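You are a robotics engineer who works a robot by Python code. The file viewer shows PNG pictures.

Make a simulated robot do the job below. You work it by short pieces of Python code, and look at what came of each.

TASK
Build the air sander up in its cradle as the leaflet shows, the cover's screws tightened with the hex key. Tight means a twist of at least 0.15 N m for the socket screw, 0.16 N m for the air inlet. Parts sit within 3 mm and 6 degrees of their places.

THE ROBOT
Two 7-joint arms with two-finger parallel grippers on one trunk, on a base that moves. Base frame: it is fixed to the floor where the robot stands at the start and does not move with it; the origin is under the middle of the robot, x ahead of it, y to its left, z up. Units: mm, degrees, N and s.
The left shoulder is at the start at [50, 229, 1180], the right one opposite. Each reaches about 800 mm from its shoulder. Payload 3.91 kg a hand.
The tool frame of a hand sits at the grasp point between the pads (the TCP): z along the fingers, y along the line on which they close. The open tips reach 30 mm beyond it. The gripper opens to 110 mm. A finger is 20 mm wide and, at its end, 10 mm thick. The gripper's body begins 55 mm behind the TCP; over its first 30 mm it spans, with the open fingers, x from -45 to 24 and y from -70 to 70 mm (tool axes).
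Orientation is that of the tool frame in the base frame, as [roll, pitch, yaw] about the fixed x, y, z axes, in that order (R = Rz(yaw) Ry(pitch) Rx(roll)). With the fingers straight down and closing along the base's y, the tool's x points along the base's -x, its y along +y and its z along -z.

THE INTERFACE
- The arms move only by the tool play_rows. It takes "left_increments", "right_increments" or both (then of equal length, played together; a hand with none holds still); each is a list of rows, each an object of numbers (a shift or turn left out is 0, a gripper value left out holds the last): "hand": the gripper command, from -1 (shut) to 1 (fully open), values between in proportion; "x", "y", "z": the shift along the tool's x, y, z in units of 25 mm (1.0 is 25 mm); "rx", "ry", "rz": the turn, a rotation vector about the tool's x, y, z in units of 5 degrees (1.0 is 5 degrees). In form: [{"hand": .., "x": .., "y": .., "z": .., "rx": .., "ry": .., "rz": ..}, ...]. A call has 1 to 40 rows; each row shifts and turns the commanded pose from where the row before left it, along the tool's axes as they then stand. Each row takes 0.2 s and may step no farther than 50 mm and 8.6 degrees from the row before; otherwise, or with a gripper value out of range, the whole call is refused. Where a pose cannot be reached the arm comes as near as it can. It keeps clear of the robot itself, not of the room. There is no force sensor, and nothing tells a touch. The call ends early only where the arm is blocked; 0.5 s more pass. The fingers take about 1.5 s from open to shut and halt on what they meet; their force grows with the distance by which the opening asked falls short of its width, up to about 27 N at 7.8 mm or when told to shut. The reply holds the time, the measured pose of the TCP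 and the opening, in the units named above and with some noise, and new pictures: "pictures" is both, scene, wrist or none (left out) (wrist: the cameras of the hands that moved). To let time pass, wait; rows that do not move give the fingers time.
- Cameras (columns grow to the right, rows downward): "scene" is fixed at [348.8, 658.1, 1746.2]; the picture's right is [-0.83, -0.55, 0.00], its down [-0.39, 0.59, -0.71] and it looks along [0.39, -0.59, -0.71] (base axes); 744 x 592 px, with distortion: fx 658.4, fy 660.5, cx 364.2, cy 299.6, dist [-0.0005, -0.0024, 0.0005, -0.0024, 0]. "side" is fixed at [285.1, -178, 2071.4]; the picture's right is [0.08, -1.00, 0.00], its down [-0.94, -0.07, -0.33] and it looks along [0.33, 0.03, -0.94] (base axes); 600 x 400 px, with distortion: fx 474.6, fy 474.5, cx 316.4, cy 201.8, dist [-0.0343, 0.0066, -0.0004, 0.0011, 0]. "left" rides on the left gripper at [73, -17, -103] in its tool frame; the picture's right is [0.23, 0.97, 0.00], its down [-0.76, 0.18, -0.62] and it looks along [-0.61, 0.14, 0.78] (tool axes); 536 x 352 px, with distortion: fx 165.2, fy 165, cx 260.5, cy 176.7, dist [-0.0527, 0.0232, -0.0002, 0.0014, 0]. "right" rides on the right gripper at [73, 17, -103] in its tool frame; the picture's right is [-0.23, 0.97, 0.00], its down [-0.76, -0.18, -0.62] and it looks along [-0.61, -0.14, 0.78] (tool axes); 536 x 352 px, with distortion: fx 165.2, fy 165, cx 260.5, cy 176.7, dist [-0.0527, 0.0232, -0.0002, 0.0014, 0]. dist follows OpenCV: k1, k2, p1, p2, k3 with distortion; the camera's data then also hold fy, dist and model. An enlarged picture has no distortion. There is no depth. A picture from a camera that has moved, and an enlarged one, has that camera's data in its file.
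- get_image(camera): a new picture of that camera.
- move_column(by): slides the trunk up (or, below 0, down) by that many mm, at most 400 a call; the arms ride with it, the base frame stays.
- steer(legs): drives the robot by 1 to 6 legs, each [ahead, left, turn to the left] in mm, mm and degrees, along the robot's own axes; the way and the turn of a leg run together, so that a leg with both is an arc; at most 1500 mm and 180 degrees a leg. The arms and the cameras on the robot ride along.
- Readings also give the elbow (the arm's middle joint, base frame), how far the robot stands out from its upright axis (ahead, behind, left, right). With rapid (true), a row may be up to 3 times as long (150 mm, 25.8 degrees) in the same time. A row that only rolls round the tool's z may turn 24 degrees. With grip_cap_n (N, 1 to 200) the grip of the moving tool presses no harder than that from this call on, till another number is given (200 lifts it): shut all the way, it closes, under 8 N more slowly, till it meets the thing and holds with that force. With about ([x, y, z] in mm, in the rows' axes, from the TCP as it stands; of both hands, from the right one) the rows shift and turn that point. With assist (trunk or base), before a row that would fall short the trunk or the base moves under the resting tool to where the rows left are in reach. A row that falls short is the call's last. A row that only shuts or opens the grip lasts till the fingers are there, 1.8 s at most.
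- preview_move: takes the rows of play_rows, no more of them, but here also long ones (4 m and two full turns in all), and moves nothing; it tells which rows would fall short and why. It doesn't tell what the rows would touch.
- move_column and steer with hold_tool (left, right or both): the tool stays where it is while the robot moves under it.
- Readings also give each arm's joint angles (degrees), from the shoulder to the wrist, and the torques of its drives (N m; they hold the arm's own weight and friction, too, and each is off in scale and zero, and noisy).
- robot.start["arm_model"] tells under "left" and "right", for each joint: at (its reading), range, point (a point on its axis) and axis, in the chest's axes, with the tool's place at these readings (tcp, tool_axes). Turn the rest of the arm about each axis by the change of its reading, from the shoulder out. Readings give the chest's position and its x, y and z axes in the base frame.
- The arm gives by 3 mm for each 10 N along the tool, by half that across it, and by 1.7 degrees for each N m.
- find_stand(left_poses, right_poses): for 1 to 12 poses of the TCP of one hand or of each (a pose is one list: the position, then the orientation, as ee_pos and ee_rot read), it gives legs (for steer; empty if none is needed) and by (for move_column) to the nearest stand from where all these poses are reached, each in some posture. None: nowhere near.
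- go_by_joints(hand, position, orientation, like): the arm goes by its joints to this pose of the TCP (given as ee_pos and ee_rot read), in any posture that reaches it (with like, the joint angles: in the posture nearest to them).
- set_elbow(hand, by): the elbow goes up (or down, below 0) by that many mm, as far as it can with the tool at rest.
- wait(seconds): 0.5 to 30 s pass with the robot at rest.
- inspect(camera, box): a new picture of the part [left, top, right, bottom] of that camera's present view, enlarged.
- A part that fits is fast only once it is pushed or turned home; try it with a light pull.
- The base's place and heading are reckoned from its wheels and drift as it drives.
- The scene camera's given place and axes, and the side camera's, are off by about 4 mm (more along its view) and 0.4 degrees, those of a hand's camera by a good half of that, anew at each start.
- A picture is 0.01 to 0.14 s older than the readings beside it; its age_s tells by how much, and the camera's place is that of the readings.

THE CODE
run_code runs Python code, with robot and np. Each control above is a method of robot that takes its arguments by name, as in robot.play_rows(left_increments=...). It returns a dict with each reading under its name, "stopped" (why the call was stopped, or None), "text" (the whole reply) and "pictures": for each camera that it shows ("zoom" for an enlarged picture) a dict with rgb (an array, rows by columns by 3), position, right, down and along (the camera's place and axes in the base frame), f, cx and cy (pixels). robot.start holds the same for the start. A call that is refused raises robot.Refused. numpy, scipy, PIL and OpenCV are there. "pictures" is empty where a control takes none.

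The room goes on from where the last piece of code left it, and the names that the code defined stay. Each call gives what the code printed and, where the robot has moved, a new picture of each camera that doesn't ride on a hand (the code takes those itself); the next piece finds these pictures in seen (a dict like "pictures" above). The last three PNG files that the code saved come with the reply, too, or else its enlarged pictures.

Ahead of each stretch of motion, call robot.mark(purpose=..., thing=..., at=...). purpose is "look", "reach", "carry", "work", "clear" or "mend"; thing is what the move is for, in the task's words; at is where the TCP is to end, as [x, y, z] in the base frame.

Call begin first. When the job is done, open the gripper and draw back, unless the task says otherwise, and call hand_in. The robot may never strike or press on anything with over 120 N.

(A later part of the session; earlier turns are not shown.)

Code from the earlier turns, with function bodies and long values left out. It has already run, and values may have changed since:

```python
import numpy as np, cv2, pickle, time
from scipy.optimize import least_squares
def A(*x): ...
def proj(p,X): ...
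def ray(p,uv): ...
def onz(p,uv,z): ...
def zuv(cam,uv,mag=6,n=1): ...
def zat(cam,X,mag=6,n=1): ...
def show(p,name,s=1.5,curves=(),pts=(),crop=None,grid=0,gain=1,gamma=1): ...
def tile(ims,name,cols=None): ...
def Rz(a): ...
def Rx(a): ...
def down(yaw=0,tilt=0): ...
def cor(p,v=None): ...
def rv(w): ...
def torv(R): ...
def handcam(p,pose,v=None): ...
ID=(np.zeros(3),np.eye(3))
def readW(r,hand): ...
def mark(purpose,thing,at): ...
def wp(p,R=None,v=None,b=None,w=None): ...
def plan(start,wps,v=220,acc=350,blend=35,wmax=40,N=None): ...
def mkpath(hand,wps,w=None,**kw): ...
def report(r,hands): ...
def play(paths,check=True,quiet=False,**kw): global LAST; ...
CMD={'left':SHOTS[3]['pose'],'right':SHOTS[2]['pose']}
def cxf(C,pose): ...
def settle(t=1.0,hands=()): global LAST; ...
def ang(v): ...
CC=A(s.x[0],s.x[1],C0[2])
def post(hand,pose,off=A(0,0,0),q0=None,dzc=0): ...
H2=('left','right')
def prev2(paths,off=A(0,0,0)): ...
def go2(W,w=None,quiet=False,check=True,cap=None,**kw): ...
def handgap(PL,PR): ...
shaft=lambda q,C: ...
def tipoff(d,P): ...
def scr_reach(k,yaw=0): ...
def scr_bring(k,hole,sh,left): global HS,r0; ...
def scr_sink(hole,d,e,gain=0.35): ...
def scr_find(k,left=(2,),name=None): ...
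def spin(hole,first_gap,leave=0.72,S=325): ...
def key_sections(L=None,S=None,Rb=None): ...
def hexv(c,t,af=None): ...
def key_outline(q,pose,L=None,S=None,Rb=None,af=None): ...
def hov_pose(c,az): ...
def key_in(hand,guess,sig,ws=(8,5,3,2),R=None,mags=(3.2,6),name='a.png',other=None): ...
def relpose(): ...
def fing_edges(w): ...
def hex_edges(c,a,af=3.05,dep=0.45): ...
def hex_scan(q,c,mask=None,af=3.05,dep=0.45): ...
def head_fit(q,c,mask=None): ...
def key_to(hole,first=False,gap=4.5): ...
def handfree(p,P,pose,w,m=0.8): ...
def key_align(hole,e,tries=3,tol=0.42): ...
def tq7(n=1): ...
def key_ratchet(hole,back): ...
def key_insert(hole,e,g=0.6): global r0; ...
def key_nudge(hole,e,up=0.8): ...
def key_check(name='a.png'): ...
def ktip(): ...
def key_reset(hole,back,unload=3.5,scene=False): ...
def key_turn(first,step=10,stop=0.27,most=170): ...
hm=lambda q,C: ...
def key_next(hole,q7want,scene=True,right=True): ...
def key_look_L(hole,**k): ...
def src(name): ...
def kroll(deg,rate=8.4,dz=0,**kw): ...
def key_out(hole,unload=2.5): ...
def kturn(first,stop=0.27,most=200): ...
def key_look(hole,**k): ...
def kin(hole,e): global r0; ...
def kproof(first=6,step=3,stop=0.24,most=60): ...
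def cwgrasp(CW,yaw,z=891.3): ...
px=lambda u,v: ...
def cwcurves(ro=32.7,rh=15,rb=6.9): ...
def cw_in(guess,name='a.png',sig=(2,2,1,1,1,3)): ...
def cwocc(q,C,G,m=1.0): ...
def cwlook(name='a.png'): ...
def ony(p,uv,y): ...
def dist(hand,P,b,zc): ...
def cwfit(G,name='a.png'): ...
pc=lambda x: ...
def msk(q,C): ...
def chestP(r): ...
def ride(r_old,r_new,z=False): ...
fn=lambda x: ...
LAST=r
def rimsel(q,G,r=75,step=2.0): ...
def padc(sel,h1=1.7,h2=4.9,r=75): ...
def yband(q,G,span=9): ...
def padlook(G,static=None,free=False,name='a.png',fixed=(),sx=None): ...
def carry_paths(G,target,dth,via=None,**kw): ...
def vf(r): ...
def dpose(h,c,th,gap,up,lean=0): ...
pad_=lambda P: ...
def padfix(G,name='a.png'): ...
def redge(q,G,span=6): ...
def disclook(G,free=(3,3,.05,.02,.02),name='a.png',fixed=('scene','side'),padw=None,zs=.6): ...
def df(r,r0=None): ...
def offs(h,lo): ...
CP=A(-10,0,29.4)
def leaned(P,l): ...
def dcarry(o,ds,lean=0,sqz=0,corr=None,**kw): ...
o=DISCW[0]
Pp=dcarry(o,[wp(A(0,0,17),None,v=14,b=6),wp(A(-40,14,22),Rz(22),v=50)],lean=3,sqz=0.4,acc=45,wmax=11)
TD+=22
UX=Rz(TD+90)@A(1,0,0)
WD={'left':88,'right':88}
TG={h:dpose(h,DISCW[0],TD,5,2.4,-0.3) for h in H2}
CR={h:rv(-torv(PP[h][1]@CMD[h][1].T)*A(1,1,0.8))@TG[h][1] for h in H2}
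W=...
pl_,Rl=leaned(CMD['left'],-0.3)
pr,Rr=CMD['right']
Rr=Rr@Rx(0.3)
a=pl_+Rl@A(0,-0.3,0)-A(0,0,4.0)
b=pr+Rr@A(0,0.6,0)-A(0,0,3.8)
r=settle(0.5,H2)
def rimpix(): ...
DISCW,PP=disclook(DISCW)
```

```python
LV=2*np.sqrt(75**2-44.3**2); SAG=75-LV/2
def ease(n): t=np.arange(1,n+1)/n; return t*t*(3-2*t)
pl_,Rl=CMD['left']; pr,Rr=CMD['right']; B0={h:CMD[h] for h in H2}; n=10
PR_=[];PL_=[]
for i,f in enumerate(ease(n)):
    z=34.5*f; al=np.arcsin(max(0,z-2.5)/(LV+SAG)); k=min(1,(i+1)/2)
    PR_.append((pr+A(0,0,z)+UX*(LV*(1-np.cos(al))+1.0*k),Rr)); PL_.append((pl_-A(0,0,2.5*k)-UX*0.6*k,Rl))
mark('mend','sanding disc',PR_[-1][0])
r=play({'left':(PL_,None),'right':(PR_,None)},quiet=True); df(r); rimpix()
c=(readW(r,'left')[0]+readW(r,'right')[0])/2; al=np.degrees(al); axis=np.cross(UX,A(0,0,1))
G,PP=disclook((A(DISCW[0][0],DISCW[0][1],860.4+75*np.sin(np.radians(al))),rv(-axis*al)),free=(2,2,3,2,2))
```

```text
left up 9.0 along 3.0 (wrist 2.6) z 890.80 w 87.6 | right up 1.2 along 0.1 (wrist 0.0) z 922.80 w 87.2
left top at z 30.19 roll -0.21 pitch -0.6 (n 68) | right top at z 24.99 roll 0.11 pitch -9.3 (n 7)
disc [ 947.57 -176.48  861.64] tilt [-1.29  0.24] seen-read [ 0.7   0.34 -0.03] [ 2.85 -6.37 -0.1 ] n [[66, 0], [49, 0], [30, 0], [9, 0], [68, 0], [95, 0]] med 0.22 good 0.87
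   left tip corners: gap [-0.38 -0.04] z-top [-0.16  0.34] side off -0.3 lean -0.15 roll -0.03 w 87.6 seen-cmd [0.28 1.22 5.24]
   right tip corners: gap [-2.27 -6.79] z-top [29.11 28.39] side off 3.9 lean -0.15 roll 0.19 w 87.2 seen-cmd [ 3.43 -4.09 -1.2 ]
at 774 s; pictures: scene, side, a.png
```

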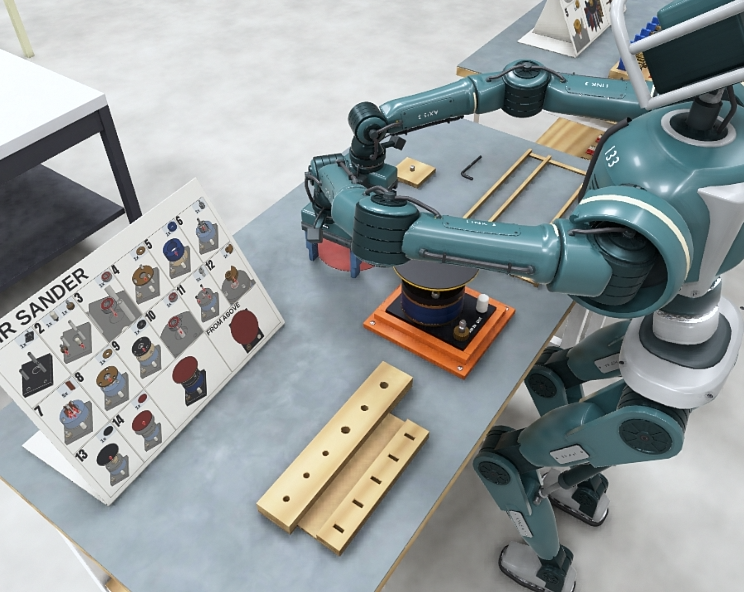

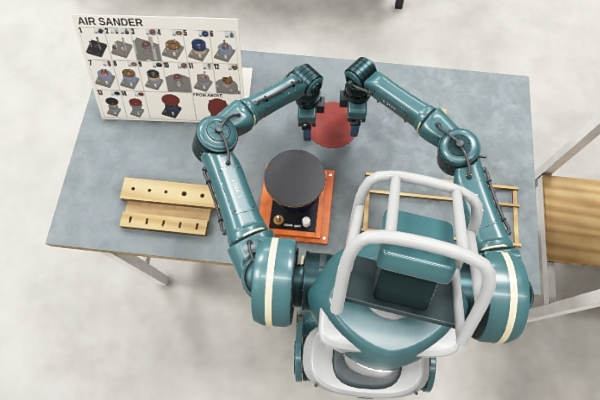

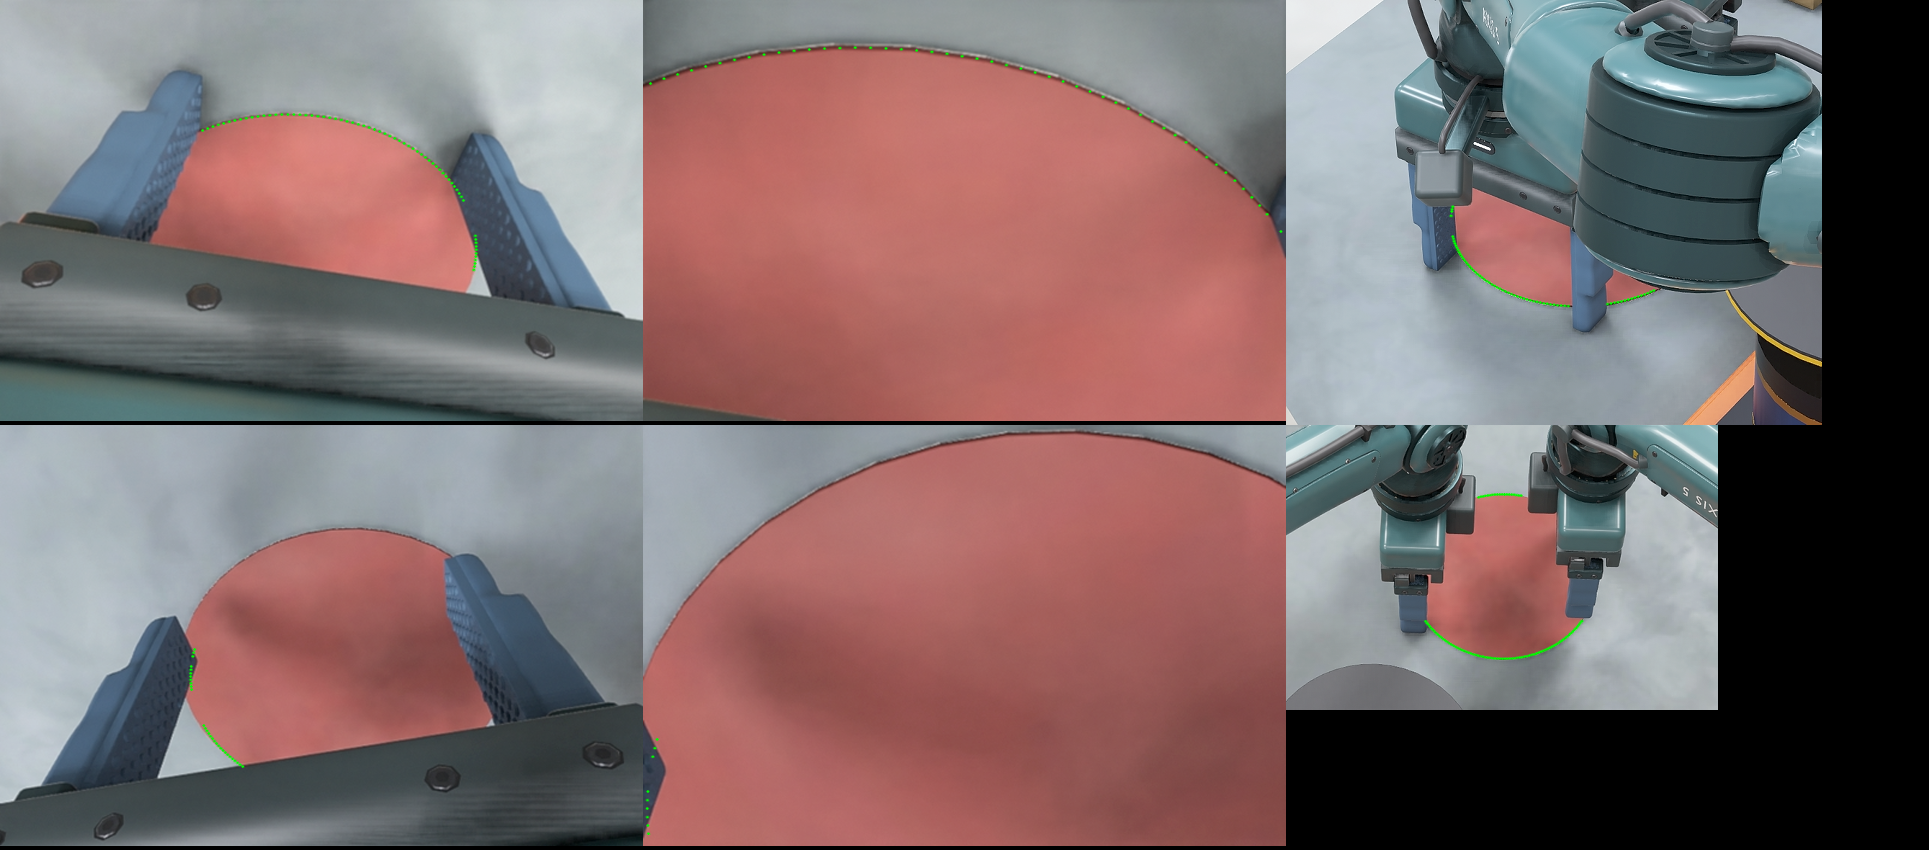

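```python
report(LAST,H2)
DISCW,PP=disclook((A(947.6,-176.5,860.4),np.eye(3)),name=None)
qs=cor(zat('scene',A(790,-20,870),6,n=4)); qd=cor(zat('side',A(800,-120,870),6,n=4))
tile([show(qs,None,2.2,gamma=.8,grid=50)],'a.png'); tile([show(qd,None,2.5,gamma=.8,grid=50)],'b.png')
```

```text
left t=774.2 cmd [ 944.86 -107.21  885.16] read-cmd [-0.95  0.63  5.64 -0.31 -0.09 -0.04] w=87.6 q=[97, 30, -115, 75, 102, -72, -46] tq=[10.31, -2.2, 2.99, 0.57, 0.55, 0.2, 0.02]
 right t=774.2 cmd [ 950.18 -236.77  922.83] read-cmd [ 0.81  1.73 -0.03  0.2  -0.13  0.33] w=87.2 q=[90, -11, -102, 39, -81, 83, 138] tq=[18.68, -1.78, 2.91, -1.99, 0.08, 0.34, -0.17]
disc [ 948.18 -176.18  860.4 ] tilt [-0.  0.] seen-read [1.15 0.65 0.27] [ 0.71 -0.69  0.16] n [[65, 0], [49, 0], [87, 0], [59, 0], [64, 0], [97, 0]] med 0.19 good 0.95
   left tip corners: gap [-0.29 -0.12] z-top [0.25 0.3 ] side off -0.1 lean -0.16 roll -0.03 w 87.6 seen-cmd [0.74 1.53 5.54]
   right tip corners: gap [ -8.48 -10.09] z-top [31.62 31.31] side off 1.3 lean -0.13 roll 0.20 w 87.2 seen-cmd [ 1.3   1.58 -0.94]
at 774 s; pictures: a.png, b.png
```

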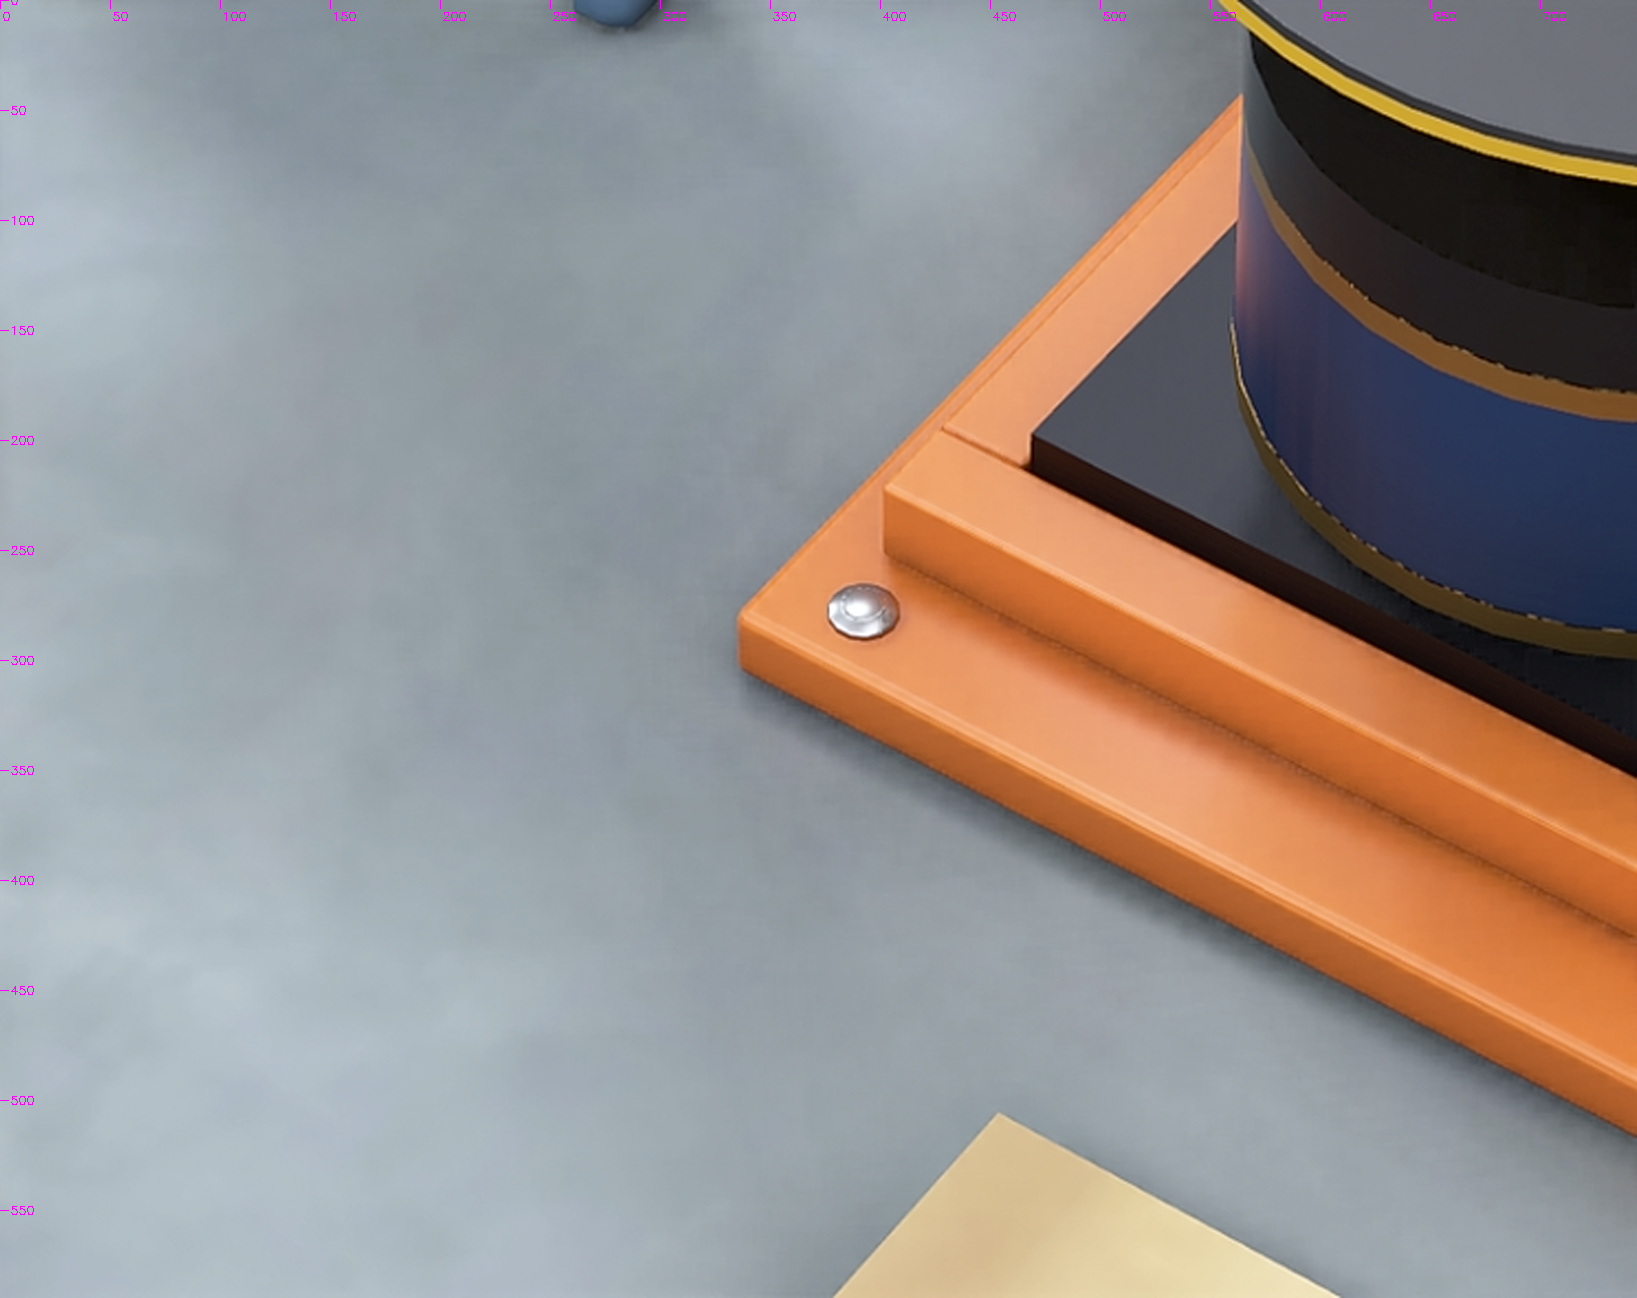

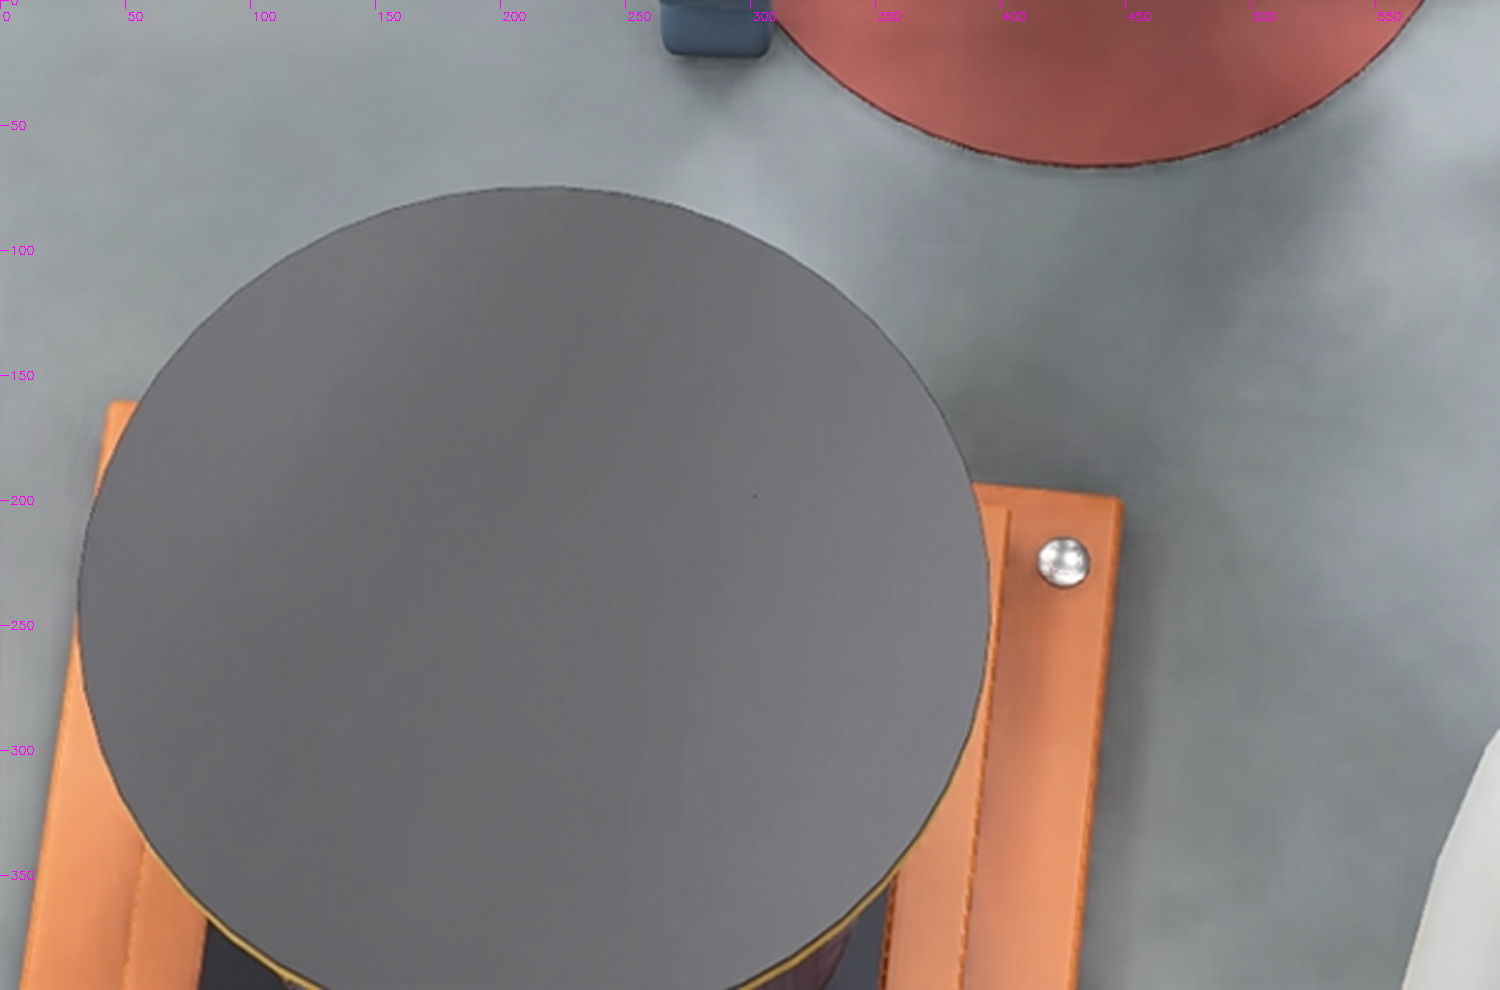

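```python
u=lambda a,b,s=2.2:((a+.5)/s-.5,(b+.5)/s-.5)
def vert(q,uv,xy):
    d=ray(q,uv); o=q['position']; t=((xy[:2]-o[:2])@d[:2])/(d[:2]@d[:2]); return o+d*t
c0=onz(qs,u(740,667),859.3); c1=vert(qs,u(739,616),c0); print('plate corner',c0,c1)
r0_=onz(qs,u(884,552),c1[2]); r1=vert(qs,u(884,487),r0_); print('rim corner',r0_,r1)
print('plate far edge',onz(qs,u(1241,94),c1[2]),'other corner',onz(qd,u(1122,497,2.5),c1[2]),onz(qd,u(108,402,2.5),c1[2]),'rim',onz(qd,u(1008,508,2.5),r1[2]))
qf=cor(zat('scene',A(780,-330,870),5,n=2)); qg=cor(zat('side',A(800,-400,870),3,n=2)); tile([show(qf,None,1.3,gamma=.8,grid=50),show(qg,None,1.5,gamma=.8,grid=50)],'a.png')
```

```text
plate corner [806.18  -3.14 859.3 ] [806.22  -3.12 869.64]
rim corner [796.29 -24.06 869.64] [796.32 -24.04 882.62]
plate far edge [ 803.07 -128.53  869.64] other corner [ 801.43 -191.39  869.64] [806.26  -1.81 869.64] rim [ 792.02 -170.54  882.62]
at 774 s; pictures: a.png
```

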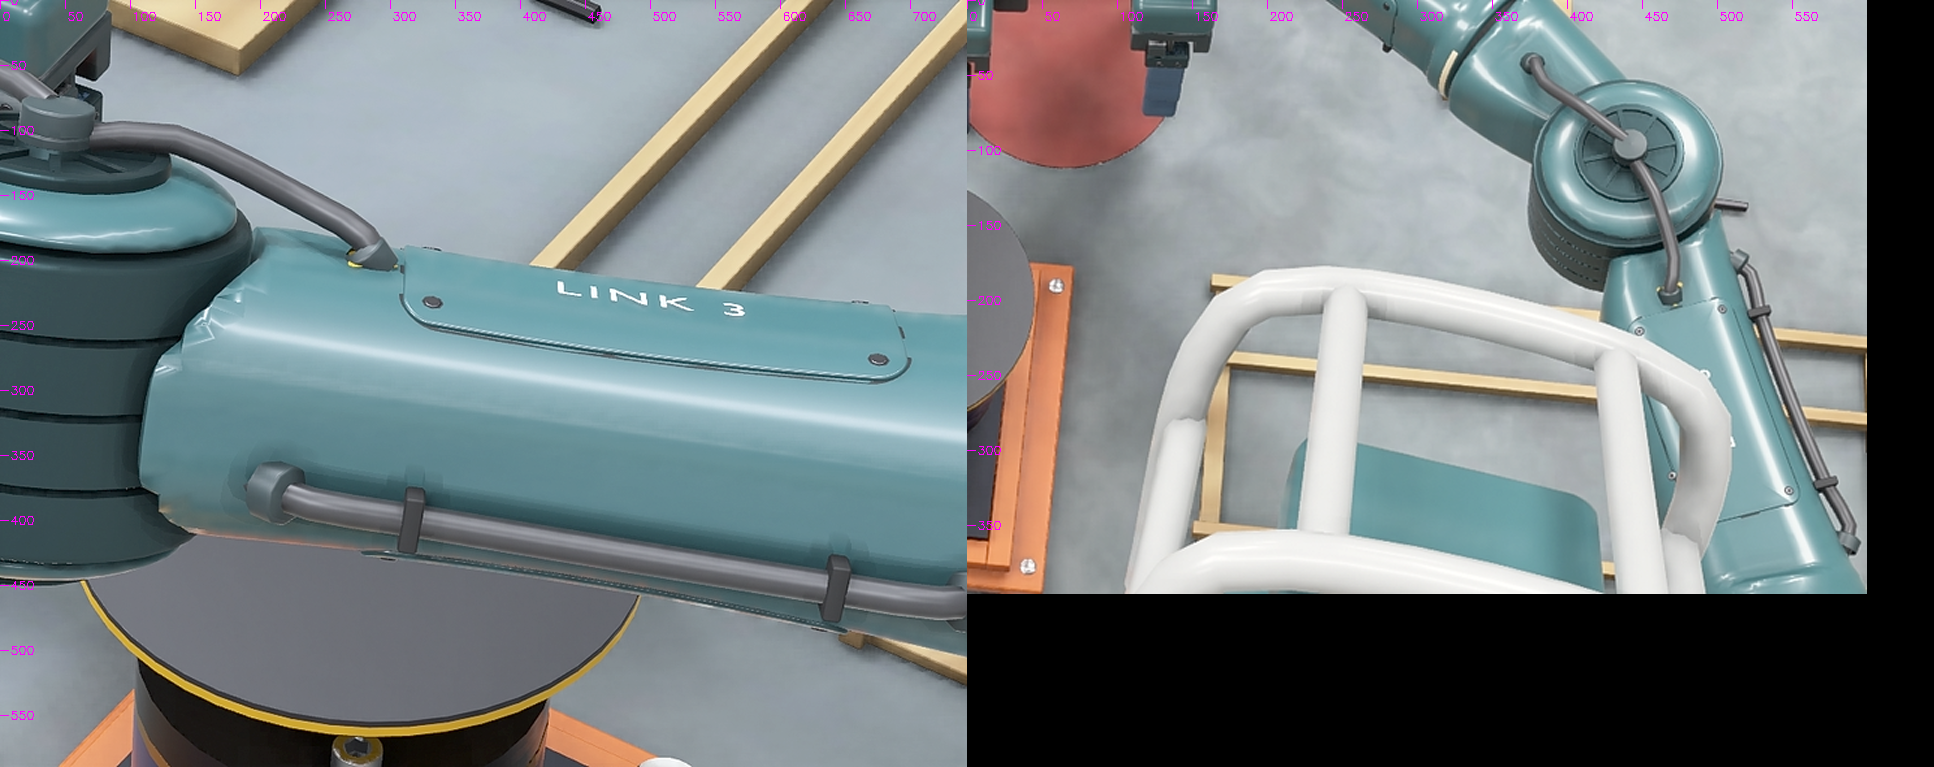

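```python
RA=onz(qg,((1213-967)/1.5,274/1.5),871.3); RB_=onz(qg,((1866-967)/1.5,337/1.5),871.3); print(RA,RB_,onz(qf,(531/1.3,264/1.3),871.3),onz(qf,(781/1.3,0),871.3))
railx=lambda y:RA[0]+(RB_[0]-RA[0])*(y-RA[1])/(RB_[1]-RA[1])
DC=A(railx(-328)+75+4,-328,860.4); d=DC-DISCW[0]; d[2]=0; print(DC,d,ang(d))
WD['right']=24; pl_,Rl=CMD['left']; pr,Rr=CMD['right']
TGr=dpose('right',DC,TD,8,5,0.2)
W={'left':[wp(pl_+d*0.03+A(0,0,2.2),Rl,b=2),wp(pl_+d+A(0,0,2.2),Rl)],'right':[wp(pr+d*0.6+A(0,-14,0),Rr,b=25,w=24),wp(TGr[0],TGr[1])]}
N=len(plan(CMD['left'],W['left'],v=65,acc=90)[0]); PW={h:mkpath(h,W[h],None,N=N,v=65,acc=90) for h in H2}
print(N,prev2({h:PW[h][0] for h in H2}),[round(handgap(a,b)) for a,b in zip(PW['left'][0],PW['right'][0])]); print([post(h,PW[h][0][-1]) for h in H2],LAST['left_elbow'],LAST['chest position'])
print([(round(float(np.linalg.norm((b[0]-(DISCW[0]+a[0]-pl_))[:2])-84),1),round(float(b[0][2]-890.4),1)) for a,b in zip(PW['left'][0],PW['right'][0])])
```

```text
[ 802.06 -277.52  871.3 ] [ 790.6  -678.26  871.3 ] [ 799.02 -369.25  871.3 ] [ 795.82 -549.46  871.3 ]
[ 879.61 -328.    860.4 ] [ -68.57 -151.82    0.  ] -114.30647597081715
17 every row is in reach [40, 39, 40, 42, 43, 44, 45, 46, 46, 46, 45, 44, 43, 43, 45, 47, 46]
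[[97, 15, -112, 84, 99, -71, -22], [91, 30, -103, 91, -89, 77, 149]] [717.6, 71.0, 1171.5] [387.0, -301.8, 1147.6]
[(-22.2, 32.4), (-20.8, 32.4), (-17.0, 32.4), (-13.6, 32.4), (-11.5, 32.4), (-9.7, 32.4), (-7.8, 32.4), (-5.9, 32.4), (-4.0, 31.2), (-2.2, 28.6), (-0.6, 24.7), (0.8, 19.9), (2.1, 15.2), (4.4, 10.5), (6.4, 6.8), (9.0, 4.7), (8.1, 3.9)]
at 774 s; pictures: scene, side
```

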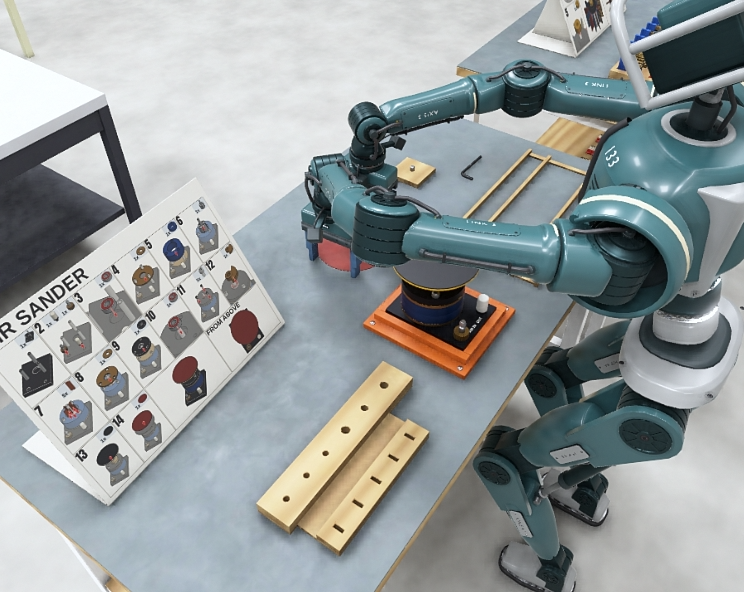

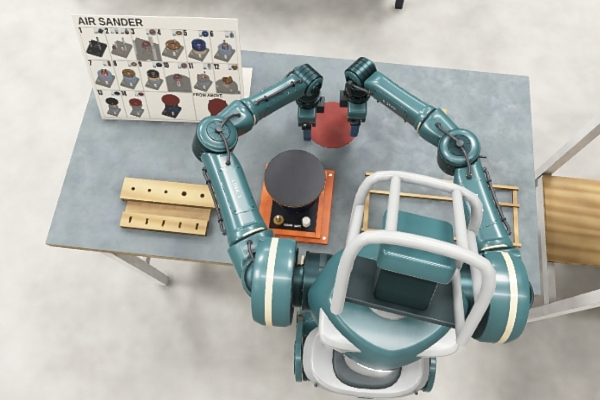

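```python
mark('mend','sanding disc',PW['left'][0][-1][0])
play(PW,quiet=True); r=settle(0.5,H2); print(r['left_elbow'],r['chest position'])
DISCW,PP=disclook((DC,np.eye(3)),fixed=('side',)); print('rim to rail',DISCW[0][0]-75-railx(DISCW[0][1]))
```

```text
left t=778.6 cmd [ 876.29 -259.03  887.36] read-cmd [-0.86  0.28  1.94 -0.31 -0.09  0.06] w=87.9 q=[98, 15, -114, 85, 100, -69, -21] tq=[10.4, -1.38, 3.5, 0.56, 0.44, 0.48, 0.0]
 right t=778.6 cmd [ 882.83 -420.07  894.26] read-cmd [-0.16  3.76 -2.56 -0.2   0.09  0.11] w=24.2 q=[93, 28, -106, 90, -88, 75, 149] tq=[17.47, -2.29, 4.95, -1.43, 0.1, 0.31, -0.14]
[742.8, -13.2, 1184.9] [388.0, -301.6, 1151.9]
disc [ 878.87 -328.07  860.39] tilt [0.   0.01] seen-read [0.39 0.77 0.59] [1.1  0.07 0.06] n [[63, 0], [50, 0], [38, 0], [19, 0], [73, 0]] med 0.19 good 0.95
   left tip corners: gap [-0.34 -0.27] z-top [-0.24 -0.11] side off -0.1 lean -0.18 roll -0.08 w 87.9 seen-cmd [-0.2   1.21  2.89]
   right tip corners: gap [3.77 3.57] z-top [2.06 2.09] side off 0.6 lean -0.02 roll -0.09 w 24.2 seen-cmd [-0.16  4.36 -1.79]
rim to rail 3.2610845745466577
at 779 s; pictures: scene, side, a.png
```

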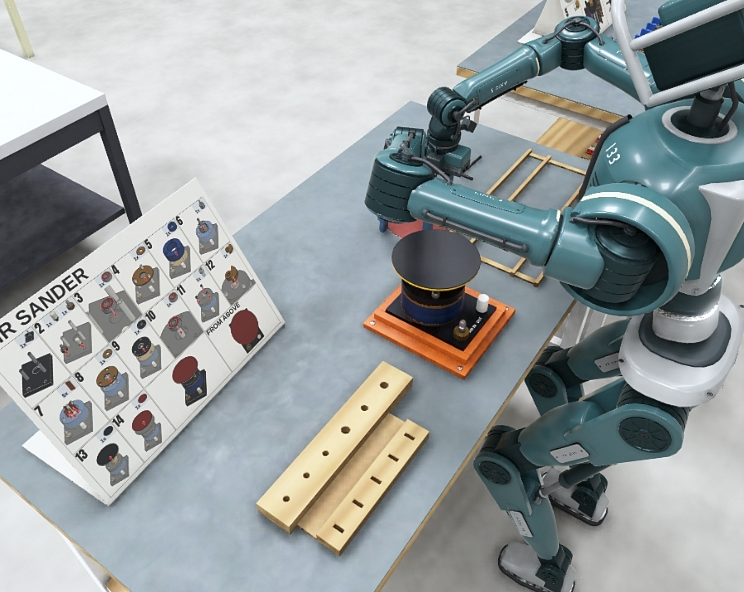

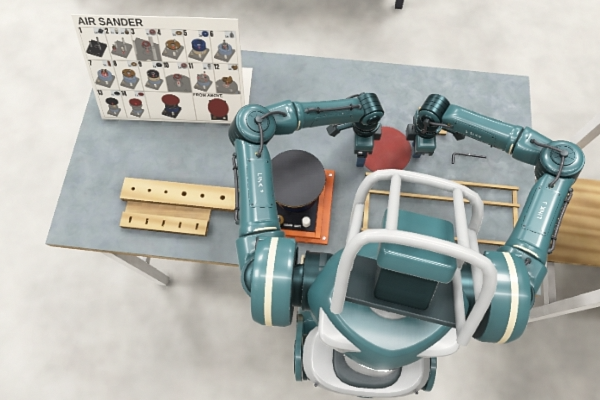

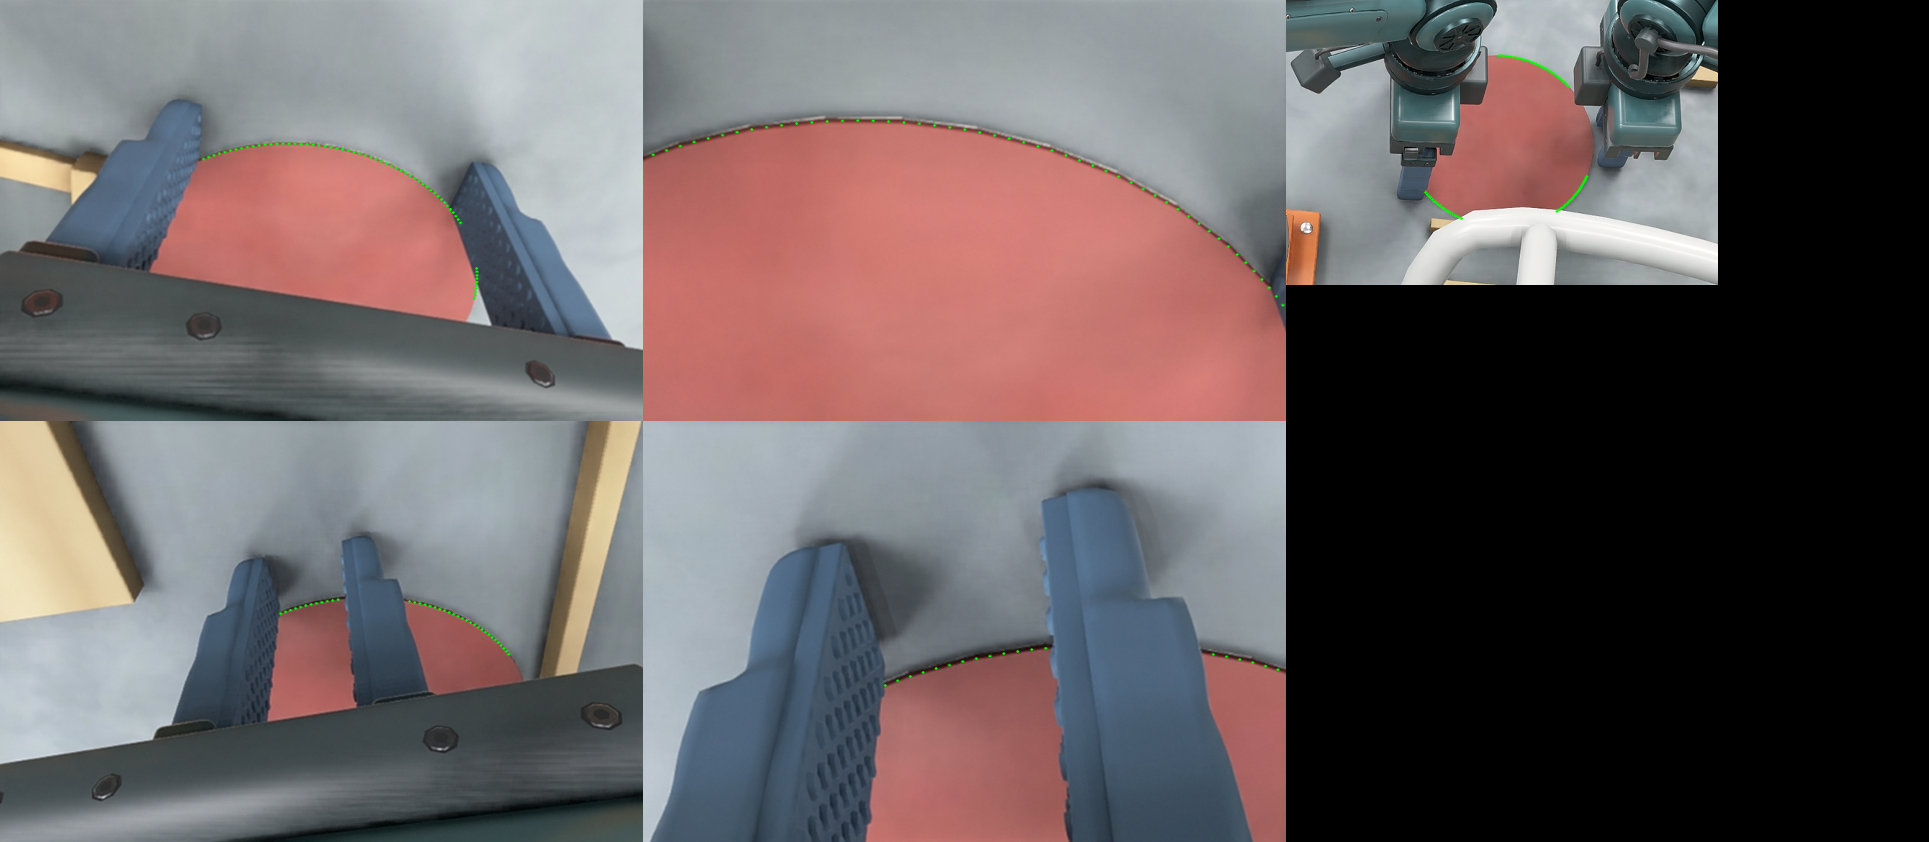

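```python
ims=[]
for c in ['scene','side']:
    p=robot.get_image(camera=c)['pictures'][c]; 
    ims.append(cv2.resize(p['rgb'],None,fx=1.25,fy=1.25,interpolation=cv2.INTER_CUBIC))
tile(ims,'a.png',cols=2)
z1=zat('scene',DISCW[0],mag=3); z2=zat('side',DISCW[0],mag=3)
tile([z1['rgb'],z2['rgb']],'b.png',cols=2)
ims=[]
for c in ['left','right']:
    p=robot.get_image(camera=c)['pictures'][c]; 
    ims.append(cv2.resize(p['rgb'],None,fx=1.75,fy=1.75,interpolation=cv2.INTER_CUBIC))
tile(ims,'c.png',cols=2)
```

```text
at 779 s; pictures: a.png, b.png, c.png
```

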